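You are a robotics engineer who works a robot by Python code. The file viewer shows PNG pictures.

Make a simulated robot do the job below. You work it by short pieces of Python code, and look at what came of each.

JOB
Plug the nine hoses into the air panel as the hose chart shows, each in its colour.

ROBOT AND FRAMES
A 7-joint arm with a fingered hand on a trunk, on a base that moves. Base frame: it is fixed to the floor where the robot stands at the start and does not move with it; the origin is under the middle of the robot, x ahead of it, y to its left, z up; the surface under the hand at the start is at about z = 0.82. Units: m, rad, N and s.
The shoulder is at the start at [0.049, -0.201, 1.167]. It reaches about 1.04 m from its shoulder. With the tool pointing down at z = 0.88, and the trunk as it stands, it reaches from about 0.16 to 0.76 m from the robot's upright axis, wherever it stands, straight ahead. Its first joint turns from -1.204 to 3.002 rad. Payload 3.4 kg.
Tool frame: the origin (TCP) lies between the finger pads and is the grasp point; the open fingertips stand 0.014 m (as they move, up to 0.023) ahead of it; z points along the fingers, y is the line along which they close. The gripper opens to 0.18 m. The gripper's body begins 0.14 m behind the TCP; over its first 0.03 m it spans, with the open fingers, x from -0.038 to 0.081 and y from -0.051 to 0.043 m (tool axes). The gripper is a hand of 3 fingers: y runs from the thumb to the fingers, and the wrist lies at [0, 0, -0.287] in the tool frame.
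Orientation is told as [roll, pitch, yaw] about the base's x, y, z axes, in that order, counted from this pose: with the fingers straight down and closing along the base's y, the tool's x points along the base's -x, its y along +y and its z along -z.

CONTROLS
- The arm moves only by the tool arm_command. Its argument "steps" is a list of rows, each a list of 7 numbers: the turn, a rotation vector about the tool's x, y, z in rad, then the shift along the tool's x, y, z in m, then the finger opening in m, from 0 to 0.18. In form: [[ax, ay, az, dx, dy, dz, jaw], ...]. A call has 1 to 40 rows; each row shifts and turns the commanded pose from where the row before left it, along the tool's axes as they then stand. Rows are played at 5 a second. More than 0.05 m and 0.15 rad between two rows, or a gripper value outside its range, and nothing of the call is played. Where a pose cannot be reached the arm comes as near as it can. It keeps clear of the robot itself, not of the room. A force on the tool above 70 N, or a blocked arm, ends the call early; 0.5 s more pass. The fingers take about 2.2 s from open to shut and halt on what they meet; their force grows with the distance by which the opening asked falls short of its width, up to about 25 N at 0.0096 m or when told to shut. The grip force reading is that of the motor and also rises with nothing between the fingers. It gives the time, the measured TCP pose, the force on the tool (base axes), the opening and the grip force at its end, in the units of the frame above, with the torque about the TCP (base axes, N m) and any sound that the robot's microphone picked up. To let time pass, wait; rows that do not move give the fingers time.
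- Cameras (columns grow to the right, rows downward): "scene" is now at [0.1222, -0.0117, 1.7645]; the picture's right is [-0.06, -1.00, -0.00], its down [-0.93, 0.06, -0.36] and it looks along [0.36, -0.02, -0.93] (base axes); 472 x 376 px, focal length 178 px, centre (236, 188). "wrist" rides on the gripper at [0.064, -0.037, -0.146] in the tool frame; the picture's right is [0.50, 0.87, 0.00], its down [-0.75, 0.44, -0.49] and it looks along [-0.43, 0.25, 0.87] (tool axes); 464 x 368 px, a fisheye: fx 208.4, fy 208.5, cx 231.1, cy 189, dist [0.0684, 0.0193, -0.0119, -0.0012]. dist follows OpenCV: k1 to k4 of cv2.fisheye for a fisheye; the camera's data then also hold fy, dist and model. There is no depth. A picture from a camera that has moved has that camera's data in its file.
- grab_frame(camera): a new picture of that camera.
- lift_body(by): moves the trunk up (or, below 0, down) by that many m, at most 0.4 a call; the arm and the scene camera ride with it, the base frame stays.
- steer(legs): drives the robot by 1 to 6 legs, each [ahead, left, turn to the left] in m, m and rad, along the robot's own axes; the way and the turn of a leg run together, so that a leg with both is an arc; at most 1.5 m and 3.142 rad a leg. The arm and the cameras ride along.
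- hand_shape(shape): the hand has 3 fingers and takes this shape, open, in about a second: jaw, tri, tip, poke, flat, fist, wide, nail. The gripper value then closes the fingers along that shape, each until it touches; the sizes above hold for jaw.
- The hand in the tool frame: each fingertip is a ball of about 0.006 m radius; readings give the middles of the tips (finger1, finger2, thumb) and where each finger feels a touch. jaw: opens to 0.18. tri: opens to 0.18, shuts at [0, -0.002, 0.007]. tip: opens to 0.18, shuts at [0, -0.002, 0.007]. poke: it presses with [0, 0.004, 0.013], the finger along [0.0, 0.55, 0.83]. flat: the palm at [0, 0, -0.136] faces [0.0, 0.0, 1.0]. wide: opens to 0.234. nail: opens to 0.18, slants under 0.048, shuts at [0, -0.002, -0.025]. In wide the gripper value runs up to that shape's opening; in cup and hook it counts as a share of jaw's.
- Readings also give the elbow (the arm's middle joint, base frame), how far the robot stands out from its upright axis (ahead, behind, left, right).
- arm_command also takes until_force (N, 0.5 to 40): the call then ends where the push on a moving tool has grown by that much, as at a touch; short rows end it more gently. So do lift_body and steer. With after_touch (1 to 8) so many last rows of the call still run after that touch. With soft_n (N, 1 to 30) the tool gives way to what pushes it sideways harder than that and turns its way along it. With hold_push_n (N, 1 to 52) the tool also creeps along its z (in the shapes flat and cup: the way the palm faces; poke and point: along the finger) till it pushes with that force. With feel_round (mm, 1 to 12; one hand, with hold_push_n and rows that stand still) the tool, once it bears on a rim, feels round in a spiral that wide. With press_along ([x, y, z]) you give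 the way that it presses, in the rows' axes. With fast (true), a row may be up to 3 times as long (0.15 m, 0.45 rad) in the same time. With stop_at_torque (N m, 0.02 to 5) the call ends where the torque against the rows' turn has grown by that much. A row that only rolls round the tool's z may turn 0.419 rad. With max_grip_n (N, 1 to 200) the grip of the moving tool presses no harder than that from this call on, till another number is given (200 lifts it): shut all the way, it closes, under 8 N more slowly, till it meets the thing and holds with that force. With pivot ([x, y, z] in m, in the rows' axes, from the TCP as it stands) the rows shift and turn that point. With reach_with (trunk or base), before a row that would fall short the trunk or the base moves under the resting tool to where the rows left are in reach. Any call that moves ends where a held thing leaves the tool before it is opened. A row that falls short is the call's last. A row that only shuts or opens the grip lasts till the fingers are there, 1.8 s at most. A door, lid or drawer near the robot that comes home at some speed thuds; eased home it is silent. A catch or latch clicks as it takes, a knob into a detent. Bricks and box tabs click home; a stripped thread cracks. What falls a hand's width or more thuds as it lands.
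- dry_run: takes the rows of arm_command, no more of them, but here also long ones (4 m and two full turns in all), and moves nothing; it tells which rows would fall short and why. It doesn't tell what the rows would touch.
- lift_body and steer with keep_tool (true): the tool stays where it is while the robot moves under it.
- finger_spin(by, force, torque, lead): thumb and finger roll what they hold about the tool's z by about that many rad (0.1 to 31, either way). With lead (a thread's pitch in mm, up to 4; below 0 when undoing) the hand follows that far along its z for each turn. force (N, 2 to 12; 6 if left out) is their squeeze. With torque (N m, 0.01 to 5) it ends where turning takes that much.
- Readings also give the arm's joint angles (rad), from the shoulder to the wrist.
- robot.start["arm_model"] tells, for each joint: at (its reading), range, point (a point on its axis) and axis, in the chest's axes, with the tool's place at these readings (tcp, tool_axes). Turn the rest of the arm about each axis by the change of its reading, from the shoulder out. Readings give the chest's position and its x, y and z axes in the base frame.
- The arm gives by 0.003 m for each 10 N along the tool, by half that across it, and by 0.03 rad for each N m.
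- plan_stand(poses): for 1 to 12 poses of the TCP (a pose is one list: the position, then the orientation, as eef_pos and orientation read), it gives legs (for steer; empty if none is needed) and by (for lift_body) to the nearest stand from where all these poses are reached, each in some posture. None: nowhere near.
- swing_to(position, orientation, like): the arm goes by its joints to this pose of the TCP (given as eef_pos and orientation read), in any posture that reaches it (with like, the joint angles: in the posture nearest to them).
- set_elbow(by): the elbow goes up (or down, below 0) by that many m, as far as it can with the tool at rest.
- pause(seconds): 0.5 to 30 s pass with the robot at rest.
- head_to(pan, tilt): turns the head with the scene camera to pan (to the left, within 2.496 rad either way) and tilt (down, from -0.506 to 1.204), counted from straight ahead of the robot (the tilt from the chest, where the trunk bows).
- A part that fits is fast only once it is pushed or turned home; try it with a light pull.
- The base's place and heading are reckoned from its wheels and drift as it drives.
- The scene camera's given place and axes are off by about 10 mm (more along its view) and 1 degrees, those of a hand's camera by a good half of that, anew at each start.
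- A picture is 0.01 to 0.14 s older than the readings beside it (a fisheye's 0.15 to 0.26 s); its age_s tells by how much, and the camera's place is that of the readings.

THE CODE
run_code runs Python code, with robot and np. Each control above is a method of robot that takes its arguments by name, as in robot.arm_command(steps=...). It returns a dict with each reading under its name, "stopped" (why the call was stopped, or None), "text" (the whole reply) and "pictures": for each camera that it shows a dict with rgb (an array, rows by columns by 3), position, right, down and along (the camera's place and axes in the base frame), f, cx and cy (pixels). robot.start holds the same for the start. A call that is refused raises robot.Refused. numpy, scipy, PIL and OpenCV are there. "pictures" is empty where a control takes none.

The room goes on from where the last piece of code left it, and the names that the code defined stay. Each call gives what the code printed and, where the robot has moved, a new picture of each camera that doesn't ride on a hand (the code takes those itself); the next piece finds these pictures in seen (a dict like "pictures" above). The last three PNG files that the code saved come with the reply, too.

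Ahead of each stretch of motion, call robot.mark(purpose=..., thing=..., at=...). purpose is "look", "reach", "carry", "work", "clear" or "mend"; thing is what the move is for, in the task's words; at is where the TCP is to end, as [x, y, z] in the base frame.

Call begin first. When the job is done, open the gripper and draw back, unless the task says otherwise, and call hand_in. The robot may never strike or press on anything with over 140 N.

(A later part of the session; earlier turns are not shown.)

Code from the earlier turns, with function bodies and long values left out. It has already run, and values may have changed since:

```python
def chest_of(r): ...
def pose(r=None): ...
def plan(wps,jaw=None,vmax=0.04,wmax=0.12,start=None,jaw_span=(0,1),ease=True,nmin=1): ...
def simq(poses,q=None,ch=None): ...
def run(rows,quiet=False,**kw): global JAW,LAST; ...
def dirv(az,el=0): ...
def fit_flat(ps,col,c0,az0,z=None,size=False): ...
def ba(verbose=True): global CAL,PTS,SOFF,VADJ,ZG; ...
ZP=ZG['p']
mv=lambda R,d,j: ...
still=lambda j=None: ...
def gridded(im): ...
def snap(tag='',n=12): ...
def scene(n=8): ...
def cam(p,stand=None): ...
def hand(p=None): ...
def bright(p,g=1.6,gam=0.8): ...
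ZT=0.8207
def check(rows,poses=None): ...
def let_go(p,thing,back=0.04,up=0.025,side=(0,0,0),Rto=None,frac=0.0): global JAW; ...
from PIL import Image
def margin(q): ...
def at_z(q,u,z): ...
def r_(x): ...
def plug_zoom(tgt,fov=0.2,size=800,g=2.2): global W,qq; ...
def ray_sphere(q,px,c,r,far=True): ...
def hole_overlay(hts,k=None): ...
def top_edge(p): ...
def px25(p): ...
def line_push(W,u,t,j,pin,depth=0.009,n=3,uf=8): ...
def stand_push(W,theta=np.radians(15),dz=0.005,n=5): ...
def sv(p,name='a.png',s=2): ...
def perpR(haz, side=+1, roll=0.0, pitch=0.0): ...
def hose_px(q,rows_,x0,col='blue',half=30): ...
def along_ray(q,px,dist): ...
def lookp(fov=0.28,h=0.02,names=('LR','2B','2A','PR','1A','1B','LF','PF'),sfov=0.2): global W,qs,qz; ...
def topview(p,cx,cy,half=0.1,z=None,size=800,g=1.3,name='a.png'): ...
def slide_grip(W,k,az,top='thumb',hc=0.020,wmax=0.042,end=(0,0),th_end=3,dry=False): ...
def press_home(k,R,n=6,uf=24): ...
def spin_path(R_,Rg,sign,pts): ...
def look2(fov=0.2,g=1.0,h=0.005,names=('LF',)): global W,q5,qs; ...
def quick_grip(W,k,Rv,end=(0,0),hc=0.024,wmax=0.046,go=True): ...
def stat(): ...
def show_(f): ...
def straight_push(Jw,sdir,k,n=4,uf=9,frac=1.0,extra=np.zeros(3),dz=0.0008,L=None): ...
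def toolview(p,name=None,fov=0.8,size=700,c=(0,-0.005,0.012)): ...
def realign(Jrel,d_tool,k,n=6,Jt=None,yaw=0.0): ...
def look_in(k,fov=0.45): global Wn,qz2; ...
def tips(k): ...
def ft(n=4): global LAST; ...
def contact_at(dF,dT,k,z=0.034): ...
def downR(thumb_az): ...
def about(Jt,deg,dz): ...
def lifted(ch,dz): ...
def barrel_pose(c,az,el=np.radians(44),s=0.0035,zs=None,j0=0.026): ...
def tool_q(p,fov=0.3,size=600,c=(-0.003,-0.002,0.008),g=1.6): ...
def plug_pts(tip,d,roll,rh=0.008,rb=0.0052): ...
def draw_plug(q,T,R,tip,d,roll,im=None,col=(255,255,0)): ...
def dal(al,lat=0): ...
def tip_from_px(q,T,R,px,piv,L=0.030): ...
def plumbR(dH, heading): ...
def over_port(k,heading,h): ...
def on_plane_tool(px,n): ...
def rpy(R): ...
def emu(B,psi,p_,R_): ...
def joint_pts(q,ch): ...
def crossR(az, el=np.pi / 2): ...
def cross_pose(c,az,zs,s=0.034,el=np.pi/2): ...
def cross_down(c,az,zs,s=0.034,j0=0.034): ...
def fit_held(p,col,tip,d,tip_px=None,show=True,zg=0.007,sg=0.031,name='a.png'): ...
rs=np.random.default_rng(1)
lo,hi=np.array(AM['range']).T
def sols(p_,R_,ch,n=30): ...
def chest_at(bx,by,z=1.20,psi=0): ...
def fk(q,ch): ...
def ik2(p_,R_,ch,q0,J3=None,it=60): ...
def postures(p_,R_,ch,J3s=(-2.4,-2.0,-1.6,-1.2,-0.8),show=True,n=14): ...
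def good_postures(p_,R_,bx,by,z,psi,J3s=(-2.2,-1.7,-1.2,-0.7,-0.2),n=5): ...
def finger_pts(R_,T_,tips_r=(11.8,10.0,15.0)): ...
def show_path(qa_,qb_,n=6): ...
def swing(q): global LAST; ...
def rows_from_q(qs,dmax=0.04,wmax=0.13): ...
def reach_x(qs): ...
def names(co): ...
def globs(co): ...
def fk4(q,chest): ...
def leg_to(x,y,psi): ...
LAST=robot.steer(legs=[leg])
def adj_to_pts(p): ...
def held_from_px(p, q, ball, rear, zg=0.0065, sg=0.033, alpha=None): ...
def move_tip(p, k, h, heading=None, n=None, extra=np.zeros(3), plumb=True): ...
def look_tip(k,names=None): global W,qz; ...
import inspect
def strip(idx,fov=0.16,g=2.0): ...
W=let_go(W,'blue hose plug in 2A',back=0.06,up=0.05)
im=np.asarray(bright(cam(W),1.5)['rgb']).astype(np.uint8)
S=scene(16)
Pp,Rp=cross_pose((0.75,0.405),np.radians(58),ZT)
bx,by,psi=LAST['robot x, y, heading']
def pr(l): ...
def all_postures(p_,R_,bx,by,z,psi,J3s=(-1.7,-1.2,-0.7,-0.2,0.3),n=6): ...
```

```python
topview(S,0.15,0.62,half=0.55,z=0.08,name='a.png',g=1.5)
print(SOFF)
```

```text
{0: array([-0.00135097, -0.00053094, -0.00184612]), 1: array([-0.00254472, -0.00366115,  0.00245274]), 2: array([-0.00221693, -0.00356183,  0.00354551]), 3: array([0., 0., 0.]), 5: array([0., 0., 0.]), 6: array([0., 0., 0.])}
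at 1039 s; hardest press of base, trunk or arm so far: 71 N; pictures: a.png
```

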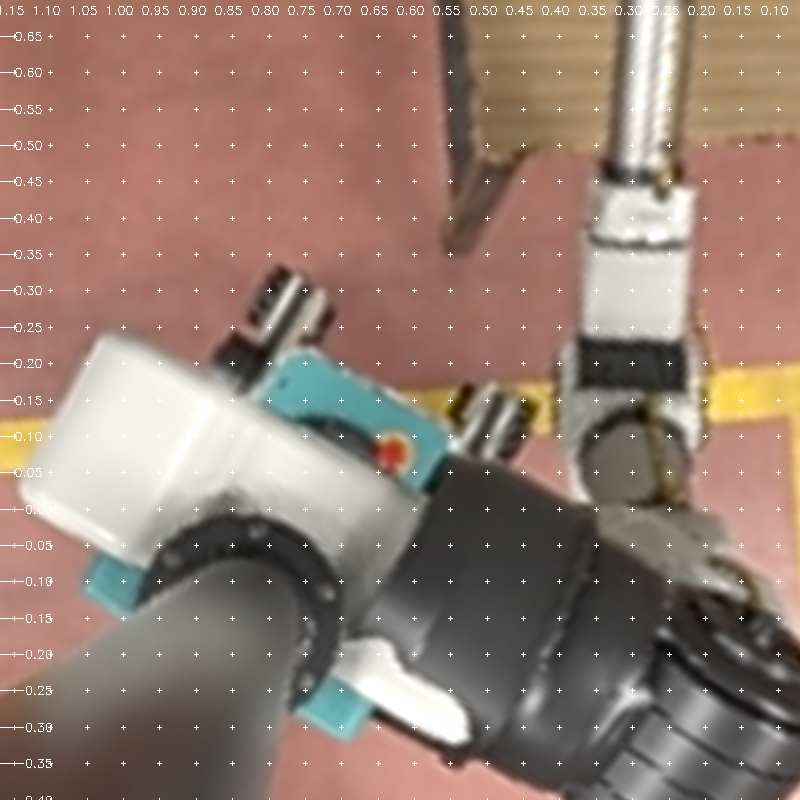

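```python
def fam(p_,R_,st,seed,J3=-1.5,z=1.25):
    ch=chest_at(st[0],st[1],z,st[2]); q,e=ik2(p_,R_,ch,seed,J3,it=80); P,A,_=fk(q,ch); fe=P[5]-A[5]*0.11
    return q,e,P[3],fe,P[6]
def pf(tag,r): print('  ',tag,r[0].round(2).tolist(),'e%.4f'%r[1],'el',r[2].round(2).tolist(),'fe',r[3].round(2).tolist(),'w',r[4].round(2).tolist())
for st in [(0.08,0.50,-0.1),(0.08,0.50,-0.25),(0.08,0.55,-0.25)]:
    print(st)
    pf('pickB',fam(Pp,Rp,st,[1.4,0.3,-1.5,1.3,1.4,-1.4,-1.7]))
    for c,az in (((0.625,0.389),-73),((0.835,0.40),-62)):
        P_,R_=cross_pose(c,np.radians(az),ZT); pf('pickY',fam(P_,R_,st,[1.4,0.3,-1.5,1.3,1.4,-1.4,2.2]))
    for k,h in (('PR',-15),('PR',10),('PF',10),('2B',25),('1B',15),('1A',15)):
        P_,R_=over_port(k,np.radians(h),-0.005); pf(k+' %d'%h,fam(P_,R_,st,[0.4,1.6,-1.5,2.0,1.5,1.1,0.9]))
```

```text
(0.08, 0.5, -0.1)
   pickB [1.35, 0.29, -1.5, 1.29, 1.34, -1.5, -1.69] e0.0000 el [0.45, 0.19, 1.16] fe [0.66, 0.47, 1.12] w [0.74, 0.4, 1.07]
   pickY [1.28, 0.53, -1.5, 1.81, 1.28, -1.54, 0.88] e0.0000 el [0.4, 0.1, 1.14] fe [0.53, 0.44, 1.12] w [0.63, 0.4, 1.07]
   pickY [1.4, -0.05, -1.5, 0.58, 1.39, -1.43, 0.04] e0.0089 el [0.47, 0.31, 1.18] fe [0.77, 0.5, 1.12] w [0.82, 0.4, 1.07]
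   PR -15 [0.33, 1.64, -1.5, 2.29, 1.94, 1.38, 0.45] e0.0000 el [0.06, -0.08, 1.25] fe [0.19, 0.13, 0.99] w [0.22, 0.03, 0.92]
   PR 10 [0.24, 1.71, -1.5, 2.01, 1.39, 1.22, 0.94] e0.0001 el [0.05, -0.08, 1.27] fe [0.14, 0.03, 0.95] w [0.22, -0.07, 0.92]
   PF 10 [0.27, 1.65, -1.5, 1.62, 1.28, 1.26, 1.28] e0.0000 el [0.05, -0.08, 1.25] fe [0.15, -0.09, 0.91] w [0.22, -0.19, 0.92]
   2B 25 [0.41, 1.61, -1.5, 2.04, 1.2, 0.97, 0.98] e0.0000 el [0.06, -0.08, 1.24] fe [0.2, 0.06, 0.94] w [0.3, -0.02, 0.92]
   1B 15 [0.21, 1.68, -1.5, 2.21, 1.38, 1.17, 0.72] e0.0000 el [0.05, -0.08, 1.26] fe [0.14, 0.1, 0.97] w [0.21, 0.02, 0.92]
   1A 15 [0.2, 1.64, -1.5, 2.32, 1.43, 1.16, 0.56] e0.0000 el [0.05, -0.08, 1.25] fe [0.13, 0.14, 0.98] w [0.21, 0.07, 0.92]
(0.08, 0.5, -0.25)
   pickB [1.35, 0.06, -1.5, 1.1, 1.32, -1.5, -1.79] e0.0000 el [0.43, 0.22, 1.16] fe [0.67, 0.48, 1.12] w [0.74, 0.4, 1.07]
   pickY [1.28, 0.33, -1.5, 1.7, 1.26, -1.57, 0.81] e0.0000 el [0.38, 0.12, 1.13] fe [0.53, 0.45, 1.12] w [0.63, 0.4, 1.07]
   pickY [1.41, -0.34, -1.5, 0.27, 1.39, -1.41, -0.13] e0.0467 el [0.43, 0.37, 1.18] fe [0.76, 0.5, 1.13] w [0.8, 0.4, 1.07]
   PR -15 [0.5, 1.55, -1.5, 2.27, 1.96, 1.17, 0.37] e0.0000 el [-0.02, -0.07, 1.22] fe [0.19, 0.12, 1.0] w [0.22, 0.03, 0.92]
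   PR 10 [0.44, 1.61, -1.5, 1.99, 1.3, 0.99, 0.98] e0.0001 el [-0.03, -0.07, 1.24] fe [0.14, 0.03, 0.94] w [0.22, -0.07, 0.92]
   PF 10 [0.5, 1.54, -1.5, 1.59, 1.1, 1.05, 1.37] e0.0000 el [-0.01, -0.07, 1.21] fe [0.15, -0.09, 0.9] w [0.22, -0.19, 0.92]
   2B 25 [0.56, 1.47, -1.5, 1.99, 1.08, 0.79, 1.08] e0.0000 el [0.0, -0.07, 1.19] fe [0.2, 0.06, 0.93] w [0.3, -0.02, 0.92]
   1B 15 [0.39, 1.59, -1.5, 2.19, 1.33, 0.94, 0.76] e0.0000 el [-0.02, -0.07, 1.23] fe [0.13, 0.1, 0.96] w [0.21, 0.02, 0.92]
   1A 15 [0.37, 1.56, -1.5, 2.3, 1.42, 0.93, 0.58] e0.0000 el [-0.02, -0.07, 1.22] fe [0.13, 0.14, 0.98] w [0.21, 0.07, 0.92]
(0.08, 0.55, -0.25)
   pickB [1.35, 0.15, -1.5, 1.14, 1.33, -1.49, -1.84] e0.0001 el [0.42, 0.24, 1.16] fe [0.67, 0.48, 1.12] w [0.74, 0.4, 1.07]
   pickY [1.29, 0.43, -1.5, 1.72, 1.28, -1.55, 0.74] e0.0001 el [0.36, 0.14, 1.14] fe [0.53, 0.45, 1.12] w [0.63, 0.4, 1.07]
   pickY [1.42, -0.34, -1.5, 0.12, 1.41, -1.4, -0.26] e0.0360 el [0.44, 0.42, 1.19] fe [0.77, 0.51, 1.13] w [0.8, 0.4, 1.07]
   PR -15 [0.52, 1.59, -1.5, 2.17, 1.92, 1.11, 0.5] e0.0000 el [-0.02, -0.02, 1.23] fe [0.19, 0.13, 0.99] w [0.22, 0.03, 0.92]
   PR 10 [0.46, 1.6, -1.5, 1.84, 1.22, 1.01, 1.14] e0.0000 el [-0.02, -0.02, 1.23] fe [0.14, 0.03, 0.92] w [0.22, -0.07, 0.92]
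   PF 10 [0.52, 1.48, -1.5, 1.37, 1.02, 1.11, 1.53] e0.0001 el [-0.0, -0.02, 1.19] fe [0.15, -0.1, 0.88] w [0.22, -0.19, 0.92]
   2B 25 [0.57, 1.48, -1.5, 1.85, 0.96, 0.86, 1.25] e0.0000 el [0.0, -0.02, 1.2] fe [0.2, 0.06, 0.91] w [0.3, -0.02, 0.92]
   1B 15 [0.41, 1.61, -1.5, 2.07, 1.25, 0.97, 0.93] e0.0002 el [-0.03, -0.02, 1.24] fe [0.13, 0.11, 0.95] w [0.21, 0.02, 0.92]
   1A 15 [0.38, 1.59, -1.5, 2.19, 1.33, 0.95, 0.76] e0.0000 el [-0.03, -0.02, 1.23] fe [0.13, 0.15, 0.96] w [0.21, 0.07, 0.92]
at 1039 s; hardest press of base, trunk or arm so far: 71 N; pictures: none, as the robot has not moved
```

```python
ST=(0.08,0.50,-0.1)
qn=np.array(LAST['joint angles']); chn=chest_of(LAST)
qg=fam(Pp+[0,0,0.11],Rp,ST,[1.4,0.3,-1.5,1.3,1.4,-1.4,-1.7])[0]; print(qg.round(2))
def trace(qs,ch,n=6):
    for a,b in zip(qs[:-1],qs[1:]):
        for f in np.linspace(0,1,n+1)[1:]:
            q=a+(b-a)*f; P,A,Rt=fk(q,ch); print('  tcp',P[7].round(2),'z',Rt[:,2].round(2),'w',P[6].round(2),'fe',(P[5]-A[5]*0.11).round(2),'el',P[3].round(2),'cam',(P[7]+Rt@[0.064,-0.037,-0.146]).round(2))
trace([qn,qg],chn,10)
Pg,_,Rg_=fk(qg,chn); print(Pg[7],rpy(Rg_))
```

```text
[ 1.53  0.32 -1.5   1.36  1.49 -1.6  -1.65]
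  tcp [0.62 0.25 1.07] z [ 0.37 -0.89  0.28] w [0.53 0.45 1.01] fe [0.46 0.51 1.09] el [0.15 0.48 0.92] cam [0.62 0.41 1.07]
  tcp [0.71 0.33 1.16] z [ 0.62 -0.61  0.49] w [0.57 0.47 1.05] fe [0.48 0.53 1.11] el [0.18 0.45 0.94] cam [0.66 0.48 1.11]
  tcp [0.77 0.44 1.22] z [ 0.77 -0.23  0.59] w [0.59 0.49 1.08] fe [0.49 0.54 1.13] el [0.2  0.42 0.97] cam [0.69 0.54 1.12]
  tcp [0.8  0.55 1.22] z [0.83 0.17 0.53] w [0.61 0.51 1.1 ] fe [0.5  0.55 1.15] el [0.22 0.4  1.  ] cam [0.69 0.59 1.11]
  tcp [0.81 0.64 1.18] z [0.81 0.5  0.31] w [0.62 0.52 1.11] fe [0.51 0.55 1.16] el [0.23 0.38 1.03] cam [0.68 0.61 1.08]
  tcp [0.79 0.68 1.11] z [ 0.72  0.69 -0.01] w [0.62 0.52 1.12] fe [0.52 0.55 1.17] el [0.24 0.36 1.07] cam [0.67 0.59 1.04]
  tcp [0.76 0.67 1.03] z [ 0.59  0.71 -0.38] w [0.62 0.5  1.12] fe [0.53 0.54 1.19] el [0.25 0.34 1.11] cam [0.65 0.55 1.02]
  tcp [0.72 0.61 0.97] z [ 0.43  0.57 -0.7 ] w [0.62 0.47 1.13] fe [0.53 0.53 1.2 ] el [0.25 0.32 1.14] cam [0.63 0.48 1.02]
  tcp [0.67 0.5  0.93] z [ 0.23  0.31 -0.92] w [0.61 0.43 1.15] fe [0.54 0.51 1.21] el [0.25 0.3  1.18] cam [0.6  0.4  1.04]
  tcp [0.6  0.39 0.94] z [-0.  0. -1.] w [0.6  0.38 1.17] fe [0.54 0.48 1.23] el [0.24 0.29 1.22] cam [0.57 0.32 1.09]
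[0.59998439 0.38553333 0.94147627] [0.002249717622234637, -0.0012826692976821708, 0.5997861294470002]
at 1039 s; hardest press of base, trunk or arm so far: 71 N; pictures: none, as the robot has not moved
```

```python
qm=np.array([1.05,0.22,-1.25,1.62,1.55,0.1,-1.25])
trace([qn,qm,qg],chn,5)
```

```text
tcp [0.62 0.26 1.09] z [ 0.37 -0.87  0.32] w [0.53 0.47 1.02] fe [0.46 0.53 1.09] el [0.15 0.47 0.92] cam [0.62 0.43 1.08]
  tcp [0.7  0.37 1.19] z [ 0.62 -0.55  0.57] w [0.56 0.5  1.06] fe [0.47 0.56 1.12] el [0.18 0.44 0.95] cam [0.65 0.51 1.12]
  tcp [0.75 0.5  1.24] z [ 0.75 -0.12  0.66] w [0.58 0.53 1.08] fe [0.47 0.58 1.13] el [0.2  0.4  0.98] cam [0.67 0.59 1.12]
  tcp [0.76 0.62 1.22] z [0.78 0.31 0.55] w [0.58 0.55 1.09] fe [0.47 0.59 1.13] el [0.21 0.37 1.02] cam [0.66 0.63 1.09]
  tcp [0.76 0.7  1.15] z [0.74 0.62 0.27] w [0.58 0.56 1.09] fe [0.47 0.59 1.12] el [0.22 0.34 1.06] cam [0.65 0.64 1.04]
  tcp [0.75 0.71 1.07] z [ 0.68  0.73 -0.08] w [0.6  0.54 1.09] fe [0.49 0.57 1.14] el [0.23 0.33 1.09] cam [0.64 0.61 1.01]
  tcp [0.74 0.67 1.  ] z [ 0.57  0.69 -0.44] w [0.61 0.51 1.1 ] fe [0.51 0.55 1.16] el [0.24 0.32 1.12] cam [0.64 0.55 0.99]
  tcp [0.71 0.6  0.94] z [ 0.42  0.52 -0.74] w [0.61 0.47 1.11] fe [0.52 0.53 1.18] el [0.24 0.31 1.15] cam [0.62 0.47 1.  ]
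  tcp [0.66 0.49 0.92] z [ 0.23  0.28 -0.93] w [0.61 0.43 1.14] fe [0.53 0.51 1.2 ] el [0.24 0.3  1.19] cam [0.6  0.39 1.03]
  tcp [0.6  0.39 0.94] z [-0.  0. -1.] w [0.6  0.38 1.17] fe [0.54 0.48 1.23] el [0.24 0.29 1.22] cam [0.57 0.32 1.09]
at 1039 s; hardest press of base, trunk or arm so far: 71 N; pictures: none, as the robot has not moved
```

```python
qm=np.array([1.10,0.2,-1.35,1.42,1.7,0.15,-1.25])
trace([qn,qm,qg],chn,4)
def swing(q,ch=None):
    global LAST
    ch=ch or chest_of(LAST); P,_,Rt=fk(q,ch)
    LAST=robot.swing_to(position=[float(v) for v in P[7]],orientation=[float(v) for v in rpy(Rt)],like=[float(v) for v in q]); print(LAST['stopped'],LAST['eef_pos'],LAST['joint angles'],LAST['elbow'])
rows,poses=rows_from_q([qn,qm,qg]); print(len(rows)); check(rows,poses)
```

```text
tcp [0.66 0.29 1.09] z [ 0.47 -0.81  0.35] w [0.55 0.48 1.01] fe [0.47 0.54 1.09] el [0.16 0.46 0.93] cam [0.64 0.45 1.07]
  tcp [0.76 0.44 1.17] z [ 0.75 -0.36  0.55] w [0.58 0.52 1.04] fe [0.49 0.57 1.1 ] el [0.2  0.42 0.97] cam [0.68 0.55 1.09]
  tcp [0.8  0.57 1.16] z [0.86 0.16 0.48] w [0.6  0.54 1.04] fe [0.5  0.58 1.1 ] el [0.22 0.38 1.02] cam [0.69 0.61 1.04]
  tcp [0.81 0.65 1.06] z [0.84 0.52 0.14] w [0.61 0.53 1.03] fe [0.51 0.57 1.09] el [0.23 0.35 1.07] cam [0.68 0.6  0.98]
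  tcp [0.79 0.66 1.  ] z [ 0.71  0.67 -0.24] w [0.62 0.5  1.06] fe [0.53 0.55 1.12] el [0.24 0.33 1.11] cam [0.66 0.56 0.96]
  tcp [0.74 0.61 0.94] z [ 0.51  0.59 -0.62] w [0.62 0.47 1.08] fe [0.53 0.52 1.15] el [0.25 0.32 1.14] cam [0.64 0.49 0.97]
  tcp [0.68 0.51 0.91] z [ 0.27  0.34 -0.9 ] w [0.61 0.43 1.12] fe [0.54 0.5  1.19] el [0.25 0.3  1.18] cam [0.6  0.4  1.01]
  tcp [0.6  0.39 0.94] z [-0.  0. -1.] w [0.6  0.38 1.17] fe [0.54 0.48 1.23] el [0.24 0.29 1.22] cam [0.57 0.32 1.09]
39
39 every row is in reach | model: end [ 1.79  0.23 -2.1   0.93 -1.11  1.31  1.04] err 0.0000
at 1039 s; hardest press of base, trunk or arm so far: 71 N; pictures: scene
```

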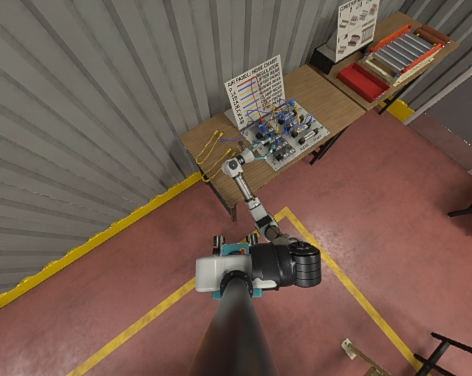

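```python
qm=np.array([1.15,0.2,-1.35,1.5,1.65,0.15,-1.25])
robot.mark(purpose='reach',thing='free plug of the blue 2A hose',at=[0.75,0.405,0.94])
swing(qm); swing(qg)
```

```text
None [0.7939, 0.6816, 1.1249] [1.147, 0.197, -1.332, 1.51, 1.73, 0.134, -1.337] [0.2413, 0.3422, 1.0829]
None [0.601, 0.3856, 0.9406] [1.52, 0.312, -1.487, 1.37, 1.482, -1.613, -1.63] [0.2465, 0.2914, 1.2167]
at 1045 s; hardest press of base, trunk or arm so far: 71 N; pictures: scene
```

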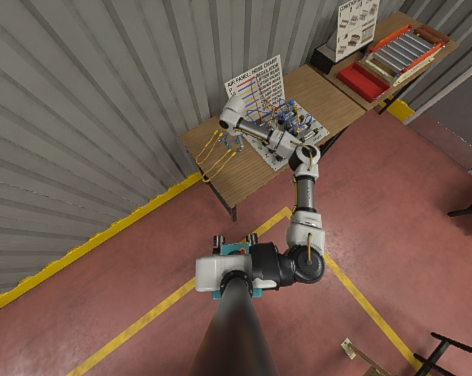

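```python
Wa=snap('before steer',8)
Image.fromarray(np.asarray(bright(cam(Wa),1.3)['rgb']).astype(np.uint8)).resize((928,736),Image.BICUBIC).save('b.png')
leg=leg_to(*ST); print(leg)
LAST=robot.steer(legs=[leg]); print(LAST['text'])
CUR=7; SOFF[7]=np.zeros(3)
W=snap('over B',12)
Image.fromarray(np.asarray(bright(cam(W),1.3)['rgb']).astype(np.uint8)).resize((1392,1104),Image.BICUBIC).save('a.png')
```

```text
[0.11868520945350189, -0.22239798507693587, 0.41400000000000003]
clock: 1047.1
eef_pos: [0.7438, 0.4052, 0.9416]
orientation: [0.005, 0.0, 1.015]
contact_force: [0.6, -0.2, 0.5]
wrist_torque: [0.0, 0.02, 0.01]
gripper_width: 0.0367
grasp_force: 0.0
shape: jaw
fingertips: [[0.0217, 0.0119, 0.0066], [-0.0201, 0.0122, 0.0074], [-0.0005, -0.0237, 0.0081]]
joint angles: [1.52, 0.312, -1.487, 1.37, 1.482, -1.613, -1.63]
elbow: [0.4561, 0.1749, 1.2225]
trunk travel left (down, up): [-0.355, 0.188]
robot x, y, heading: [0.0843, 0.4977, -0.092]
stands out: [0.741, 0.289, 0.269, 0.366]
chest position: [0.0948, 0.4948, 1.2489]
chest axes: [[0.9948, -0.0944, -0.0377], [0.0946, 0.9955, 0.0029], [0.0373, -0.0065, 0.9993]]
head pan, tilt: [-0.065, 1.201]
hardest press of base, trunk or arm so far: 71 N
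stops so far: 1
at 1047 s; hardest press of base, trunk or arm so far: 71 N; pictures: scene, b.png, a.png
```

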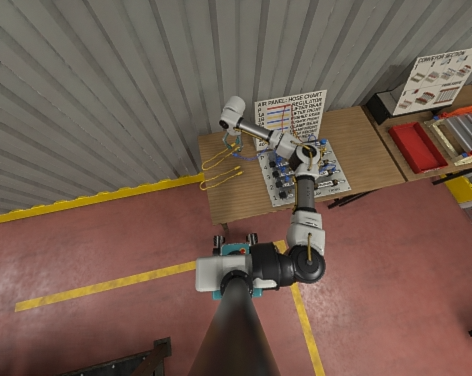

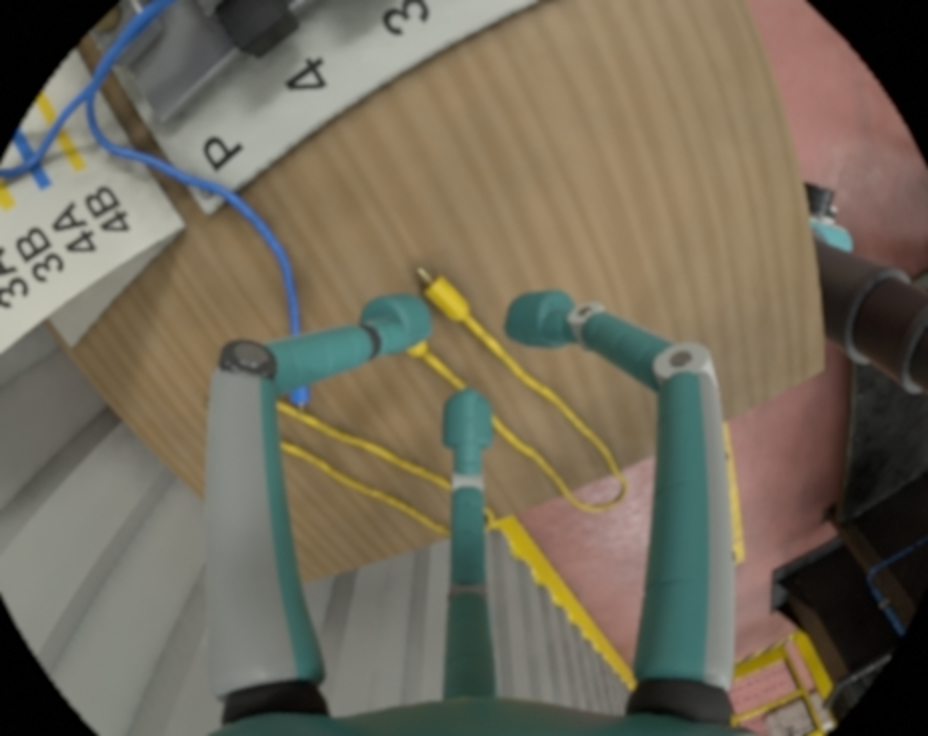

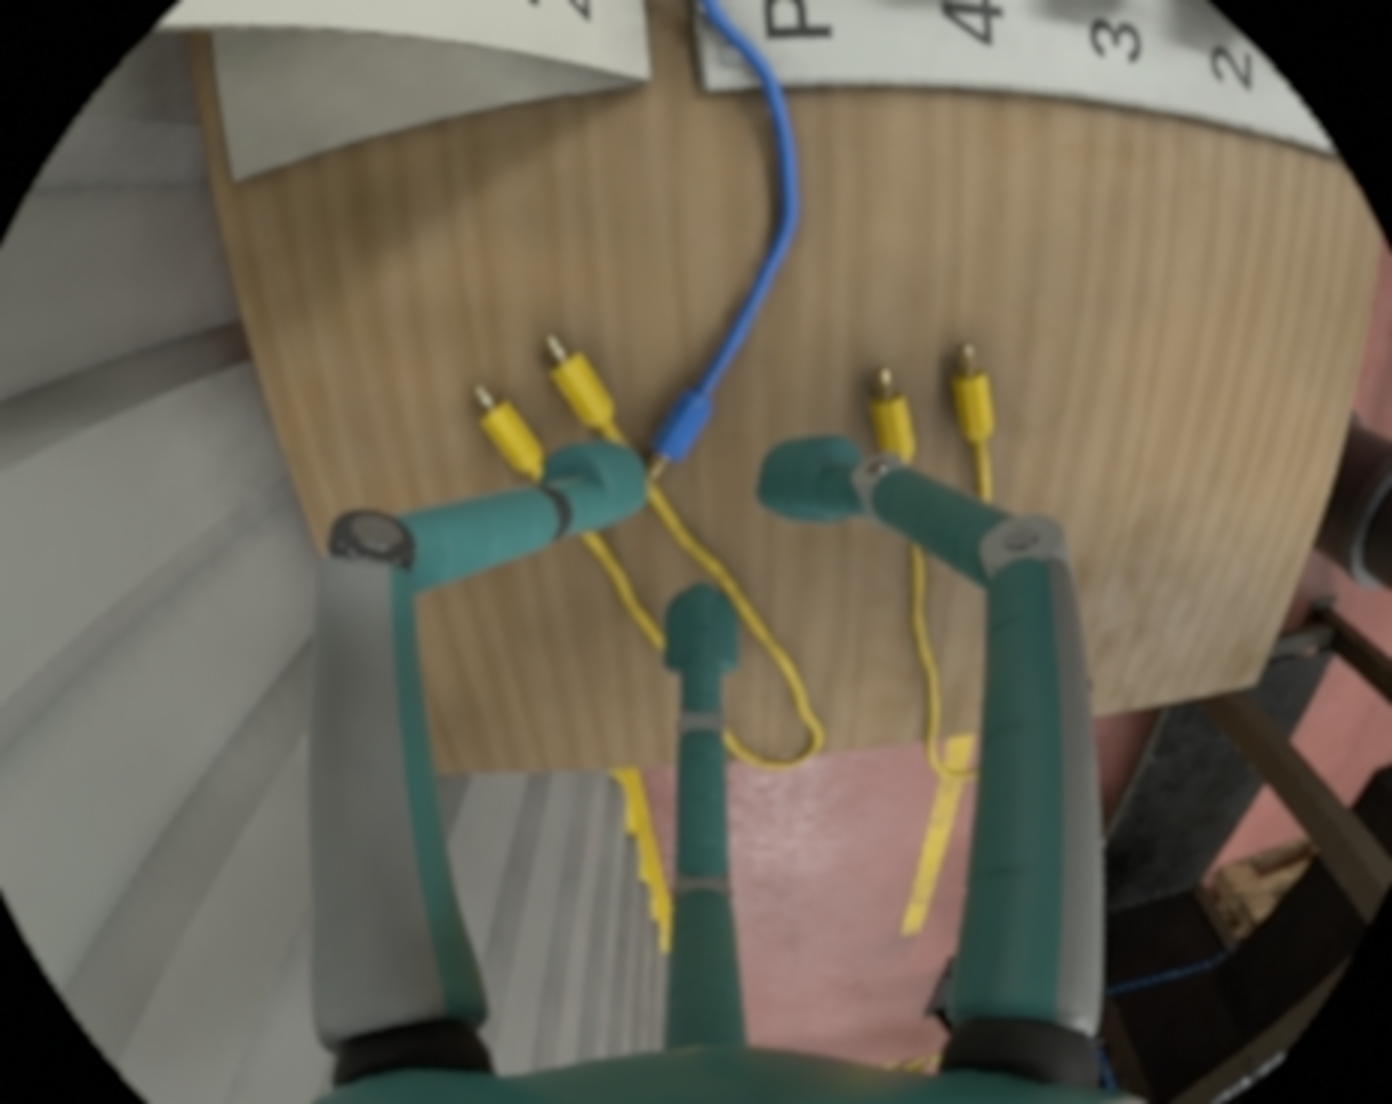

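```python
topview(W,0.745,0.40,half=0.08,z=ZT+0.007,name='b.png')
r=fit_flat([cam(W)],'b',(0.748,0.40),np.radians(58)); print(r)
```

```text
(array([0.74968829, 0.40289102, 1.02243918]), np.float64(9.60574047088623))
at 1047 s; hardest press of base, trunk or arm so far: 71 N; pictures: b.png
```

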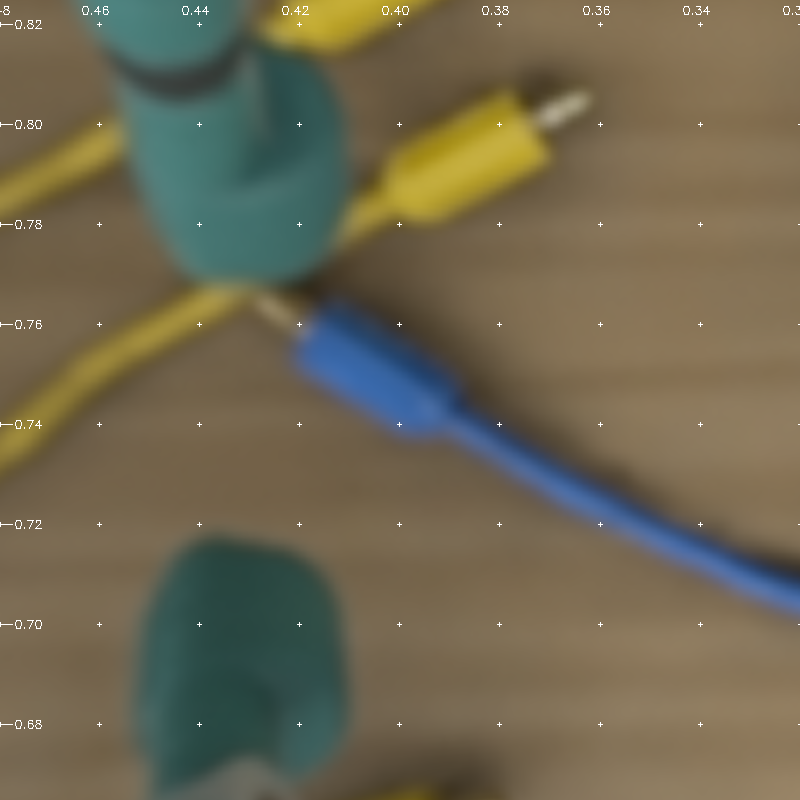

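```python
cB=np.array([0.7497,0.4029]); azB=1.0224
P,Rg=cross_pose(cB,azB,ZT)
robot.mark(purpose='reach',thing='free plug of the blue 2A hose',at=[float(v) for v in P])
rows,poses=plan([(P+[0,0,0.03],Rg)],jaw=0.034,vmax=0.025)
if check(rows,poses): run(rows+[still(0.034)]*2,quiet=True,max_grip_n=10)
W1=snap('near B',12)
r=fit_flat([cam(W1)],'b',cB,azB); print(r, LAST['eef_pos'],P)
# height check by two views
for z in (ZT+0.005,ZT+0.007,ZT+0.010,ZT+0.013): print(round(z-ZT,3),fit_flat([cam(W)],'b',cB,azB,z=z)[0].round(4),fit_flat([cam(W1)],'b',cB,azB,z=z)[0].round(4))
topview(W1,0.745,0.40,half=0.05,z=ZT+0.007,name='b.png')
```

```text
6 every row is in reach | model: end [ 1.47  0.31 -1.61  1.33  1.46 -1.46 -1.66] err 0.0000
(array([0.74958737, 0.40369768, 1.04863925]), np.float64(9.229285826683045)) [0.7441, 0.4001, 0.8644] [0.74299262 0.40055245 0.8352    ]
0.005 [0.7499 0.4037 1.022 ] [0.7495 0.4045 1.0517]
0.007 [0.7497 0.4029 1.0224] [0.7496 0.4037 1.0491]
0.01 [0.7498 0.4023 1.0213] [0.7496 0.4024 1.0446]
0.013 [0.7497 0.4014 1.0221] [0.7496 0.4012 1.0405]
at 1049 s; hardest press of base, trunk or arm so far: 71 N; pictures: scene, b.png
```

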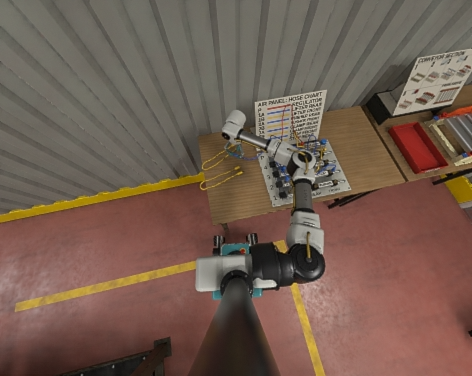

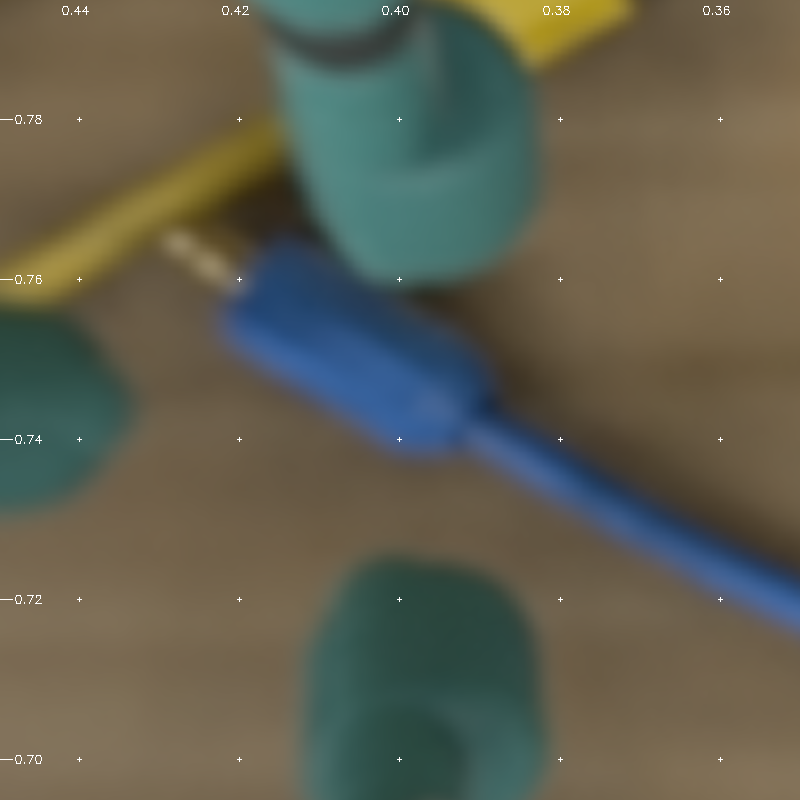

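```python
cB=np.array([0.7496,0.4032]); azB=1.04
cross_down(cB,azB,ZT)
W2=snap('down B',12)
q,T_,R_=tool_q(W2,fov=0.5,size=800,c=(-0.008,-0.004,0.008)); Image.fromarray(np.asarray(q['rgb']).astype(np.uint8)).save('a.png')
```

```text
4 every row is in reach | model: end [ 1.39  0.3  -1.57  1.3   1.39 -1.46 -1.7 ] err 0.0000
None w 0.0352 0.2 F [0.02, 0.35, 1.66] [[0.0205, 0.0121, 0.0072], [-0.0209, 0.012, 0.0061], [-0.0002, -0.0228, 0.0068]] touch [[0.0206, 0.0108, 0.0142], [-0.0195, 0.0117, 0.0144], [0.0005, -0.0248, 0.0136]] pinch [0.7435 0.4022 0.829 ] None
z [0.7417, 0.4012, 0.8353] target [0.7429 0.4007 0.8352]
at 1052 s; hardest press of base, trunk or arm so far: 71 N; pictures: scene, a.png
```

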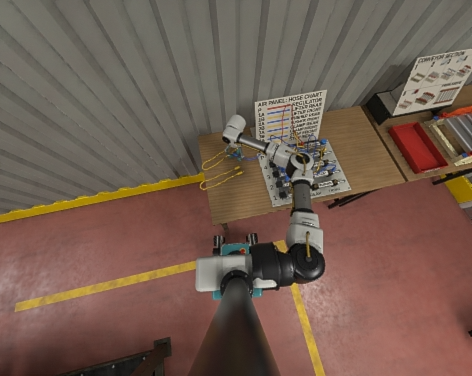

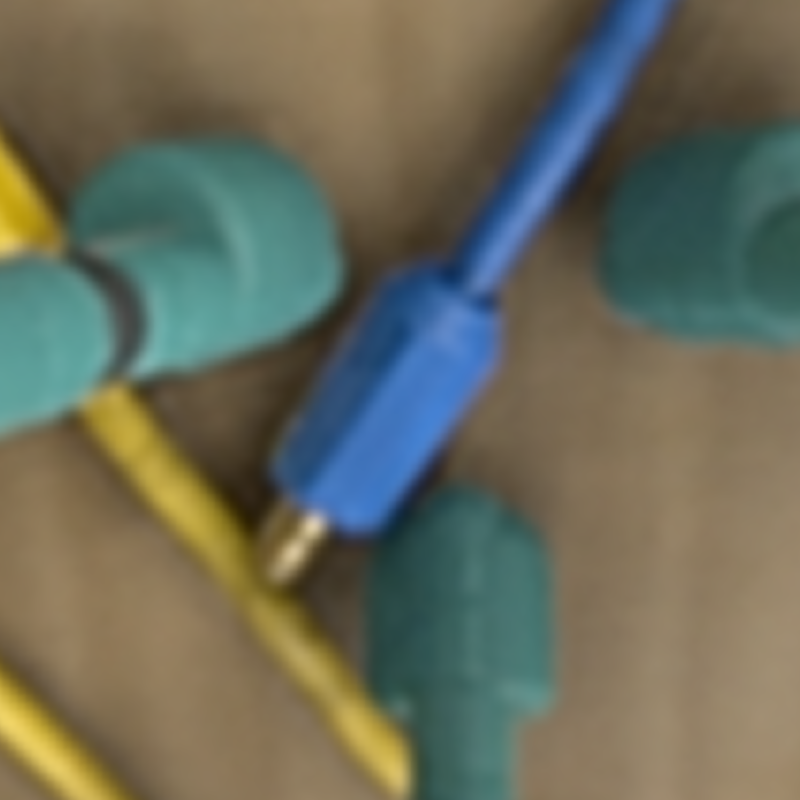

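```python
T,R=pose()
run([mv(R,[0,0,0.0008],0.030),still(0.022),still(0.010),still(0.010),still(0.010)],quiet=True,max_grip_n=10); stat()
W2=snap('closed B',12)
q,T_,R_=tool_q(W2,fov=0.5,size=800,c=(-0.008,-0.004,0.008)); Image.fromarray(gridded(np.ascontiguousarray(np.asarray(q['rgb']).astype(np.uint8)))).save('a.png')
```

```text
None w 0.0172 7.4 F [0.15, -0.36, 0.35] [[0.0078, 0.0066, 0.0046], [-0.0081, 0.0074, 0.0045], [0.0005, -0.0144, 0.0071]] touch [[0.0037, 0.0061, 0.0043], [-0.0068, 0.0038, 0.0055], [-0.001, -0.0108, 0.0069]] pinch [0.7437 0.4018 0.8287] None
at 1054 s; hardest press of base, trunk or arm so far: 71 N; pictures: scene, a.png
```

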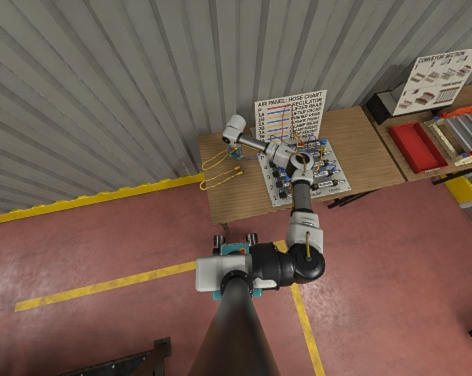

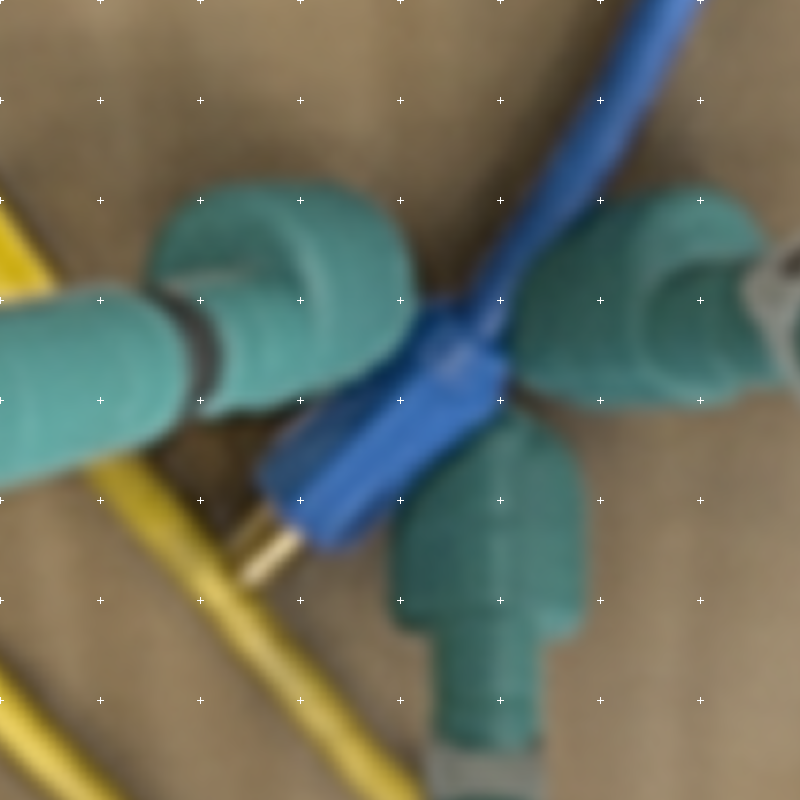

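```python
PORT='PR'
Th,Rh=hand(W2)
for uv in [(238,568),(293,512),(462,362)]:
    X=at_z(q,np.array(uv,float),ZT+0.007); print(uv,(Rh.T@(X-Th)*1000).round(1))
r=fit_flat([cam(W2)],'b',cB,azB-0.3); print(r)
c=np.r_[r[0][:2],ZP]; d=dirv(r[0][2]); print('tip',(Rh.T@(c+d*0.0285-Th)*1000).round(1),(Rh.T@d).round(3),np.degrees(np.arctan2(*(Rh.T@d)[1::-1])))
tp,dd=held_from_px(W2,q,(248,558),(462,362),alpha=88)
Image.fromarray(draw_plug(q,T_,R_,tp,dd,0.0)).save('a.png')
```

```text
(238, 568) [-37.9 -10.1   7. ]
(293, 512) [-27.3  -7.9   6.9]
(462, 362) [ 0.4 -0.5  6.9]
(array([0.75134119, 0.40753804, 0.90423819]), np.float64(6.5162723600864405))
tip [-38.9  -8.3   6.9] [-0.991 -0.131  0.003] -172.46404486605928
tip [-36.5 -10.6   4.8] az -165.0 alpha 92.5 tip-port [319.1 454.2 -52.4] dir [0.715 0.698 0.046]
at 1054 s; hardest press of base, trunk or arm so far: 71 N; pictures: a.png
```

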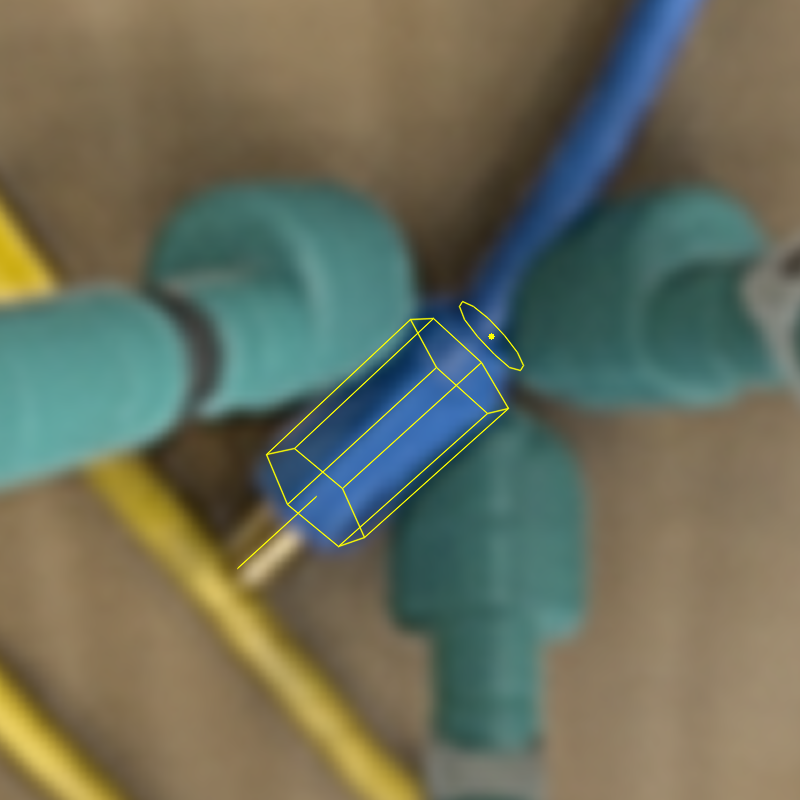

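```python
tipH=np.array([-0.0379,-0.0101,0.0072]); a_=np.radians(-166); dH=np.array([np.cos(a_),np.sin(a_),0.0])
def pitchR(pin_az,pitch):
    # plug toward pin_az, dipped by pitch (0: tool down, 90: plug plumb, fingers toward pin_az+180)
    z=np.array([0,0,1.0]); u=z-dH*(z@dH); u/=np.linalg.norm(u); A=np.c_[dH,u,np.cross(dH,u)]
    a=np.radians(pin_az); p_=np.radians(pitch)
    dn=dirv(a,-p_); h=np.sin(p_)*dirv(a+np.pi)+np.cos(p_)*np.array([0,0,-1.0])
    return np.c_[dn,h,np.cross(dn,h)]@A.T
def report(poses,every=3,q=None):
    ch=chest_of(LAST); qs=simq(poses,q)
    for i,((p_,R_),(q_,e)) in enumerate(zip(poses,qs)):
        if i%every==0 or i==len(poses)-1:
            P,A,_=fk(q_,ch); print(i,'tcp',p_.round(2).tolist(),'q',q_.round(2).tolist(),'e%.3f'%e,'el',P[3].round(2).tolist(),'fe',(P[5]-A[5]*0.11).round(2).tolist(),'w',P[6].round(2).tolist())
T,R=pose(); print('pin az',np.degrees(np.arctan2(*(R@dH)[1::-1])))
hPR=5
Pe,Re=over_port('PR',np.radians(hPR),0.035)
wps=[(T+[-0.003,-0.004,0.03],R),([0.68,0.38,0.95],pitchR(55,5)),([0.52,0.30,1.02],pitchR(80,15)),([0.41,0.13,1.03],pitchR(120,30)),([0.36,-0.04,1.01],pitchR(155,55)),([0.385,-0.07,0.98],pitchR(175,78)),(Pe,Re)]
rows,poses=plan(wps,vmax=0.03,wmax=0.10); print(len(rows)); report(poses); check(rows)
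```

```text
pin az 45.30095704263123
37
0 tcp [0.74, 0.4, 0.85] q [1.4, 0.31, -1.56, 1.33, 1.4, -1.47, -1.68] e0.000 el [0.45, 0.18, 1.17] fe [0.65, 0.46, 1.13] w [0.74, 0.4, 1.08]
3 tcp [0.71, 0.39, 0.92] q [1.53, 0.38, -1.58, 1.48, 1.51, -1.57, -1.69] e0.000 el [0.45, 0.15, 1.22] fe [0.63, 0.46, 1.2] w [0.72, 0.4, 1.15]
6 tcp [0.65, 0.37, 0.97] q [1.68, 0.48, -1.65, 1.74, 1.64, -1.64, -1.72] e0.000 el [0.43, 0.12, 1.27] fe [0.56, 0.44, 1.26] w [0.66, 0.39, 1.2]
9 tcp [0.57, 0.34, 1.01] q [1.83, 0.6, -1.73, 2.01, 1.73, -1.66, -1.76] e0.000 el [0.4, 0.08, 1.32] fe [0.48, 0.42, 1.29] w [0.59, 0.38, 1.23]
12 tcp [0.51, 0.29, 1.02] q [1.96, 0.73, -1.81, 2.28, 1.75, -1.69, -1.87] e0.000 el [0.36, 0.04, 1.35] fe [0.41, 0.39, 1.29] w [0.51, 0.35, 1.24]
15 tcp [0.46, 0.22, 1.03] q [2.05, 0.92, -1.91, 2.51, 1.62, -1.74, -2.08] e0.017 el [0.3, -0.01, 1.35] fe [0.33, 0.34, 1.28] w [0.45, 0.31, 1.24]
18 tcp [0.42, 0.15, 1.03] q [2.06, 1.25, -1.96, 2.51, 1.36, -1.85, -2.44] e0.163 el [0.2, -0.07, 1.3] fe [0.34, 0.26, 1.26] w [0.44, 0.19, 1.25]
21 tcp [0.39, 0.08, 1.03] q [1.79, 1.81, -1.93, 2.51, 0.77, -1.82, -3.0] e0.361 el [-0.01, -0.07, 1.23] fe [0.28, 0.13, 1.17] w [0.34, 0.03, 1.19]
24 tcp [0.37, 0.0, 1.02] q [0.47, 2.44, -1.4, 2.51, -0.19, -0.75, -2.63] e0.243 el [-0.04, 0.04, 1.5] fe [0.1, 0.01, 1.17] w [0.22, -0.0, 1.2]
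27 tcp [0.36, -0.04, 1.01] q [0.46, 2.35, -1.59, 2.44, -1.0, -0.65, -2.16] e0.000 el [-0.04, 0.01, 1.47] fe [0.08, -0.03, 1.14] w [0.18, 0.03, 1.14]
30 tcp [0.37, -0.06, 0.99] q [0.55, 2.19, -1.7, 2.17, -1.51, -0.8, -1.84] e0.000 el [-0.04, -0.02, 1.42] fe [0.08, -0.11, 1.09] w [0.16, -0.02, 1.08]
33 tcp [0.4, -0.06, 0.97] q [0.51, 1.96, -1.71, 1.91, -1.72, -1.09, -1.73] e0.000 el [-0.0, -0.06, 1.35] fe [0.11, -0.17, 1.02] w [0.17, -0.06, 1.01]
36 tcp [0.44, -0.03, 0.96] q [0.46, 1.77, -1.62, 1.79, -1.77, -1.19, -1.76] e0.000 el [0.03, -0.08, 1.29] fe [0.17, -0.16, 0.96] w [0.21, -0.05, 0.96]
37 would fall short: row 16, 17, 18, 19, 20, 21, 22, 23, 24, 25, 26, 27, 28, 29, 30, 31, 32, 33, 34 (row 16: joint 4 at its end (1 is at the shoulder); short by 0.007 m and 0.017 rad; another posture of the arm reaches the last pose; with reach_with the robot looks for a place from which the rows are in reach)
at 1054 s; hardest press of base, trunk or arm so far: 71 N; pictures: scene
```

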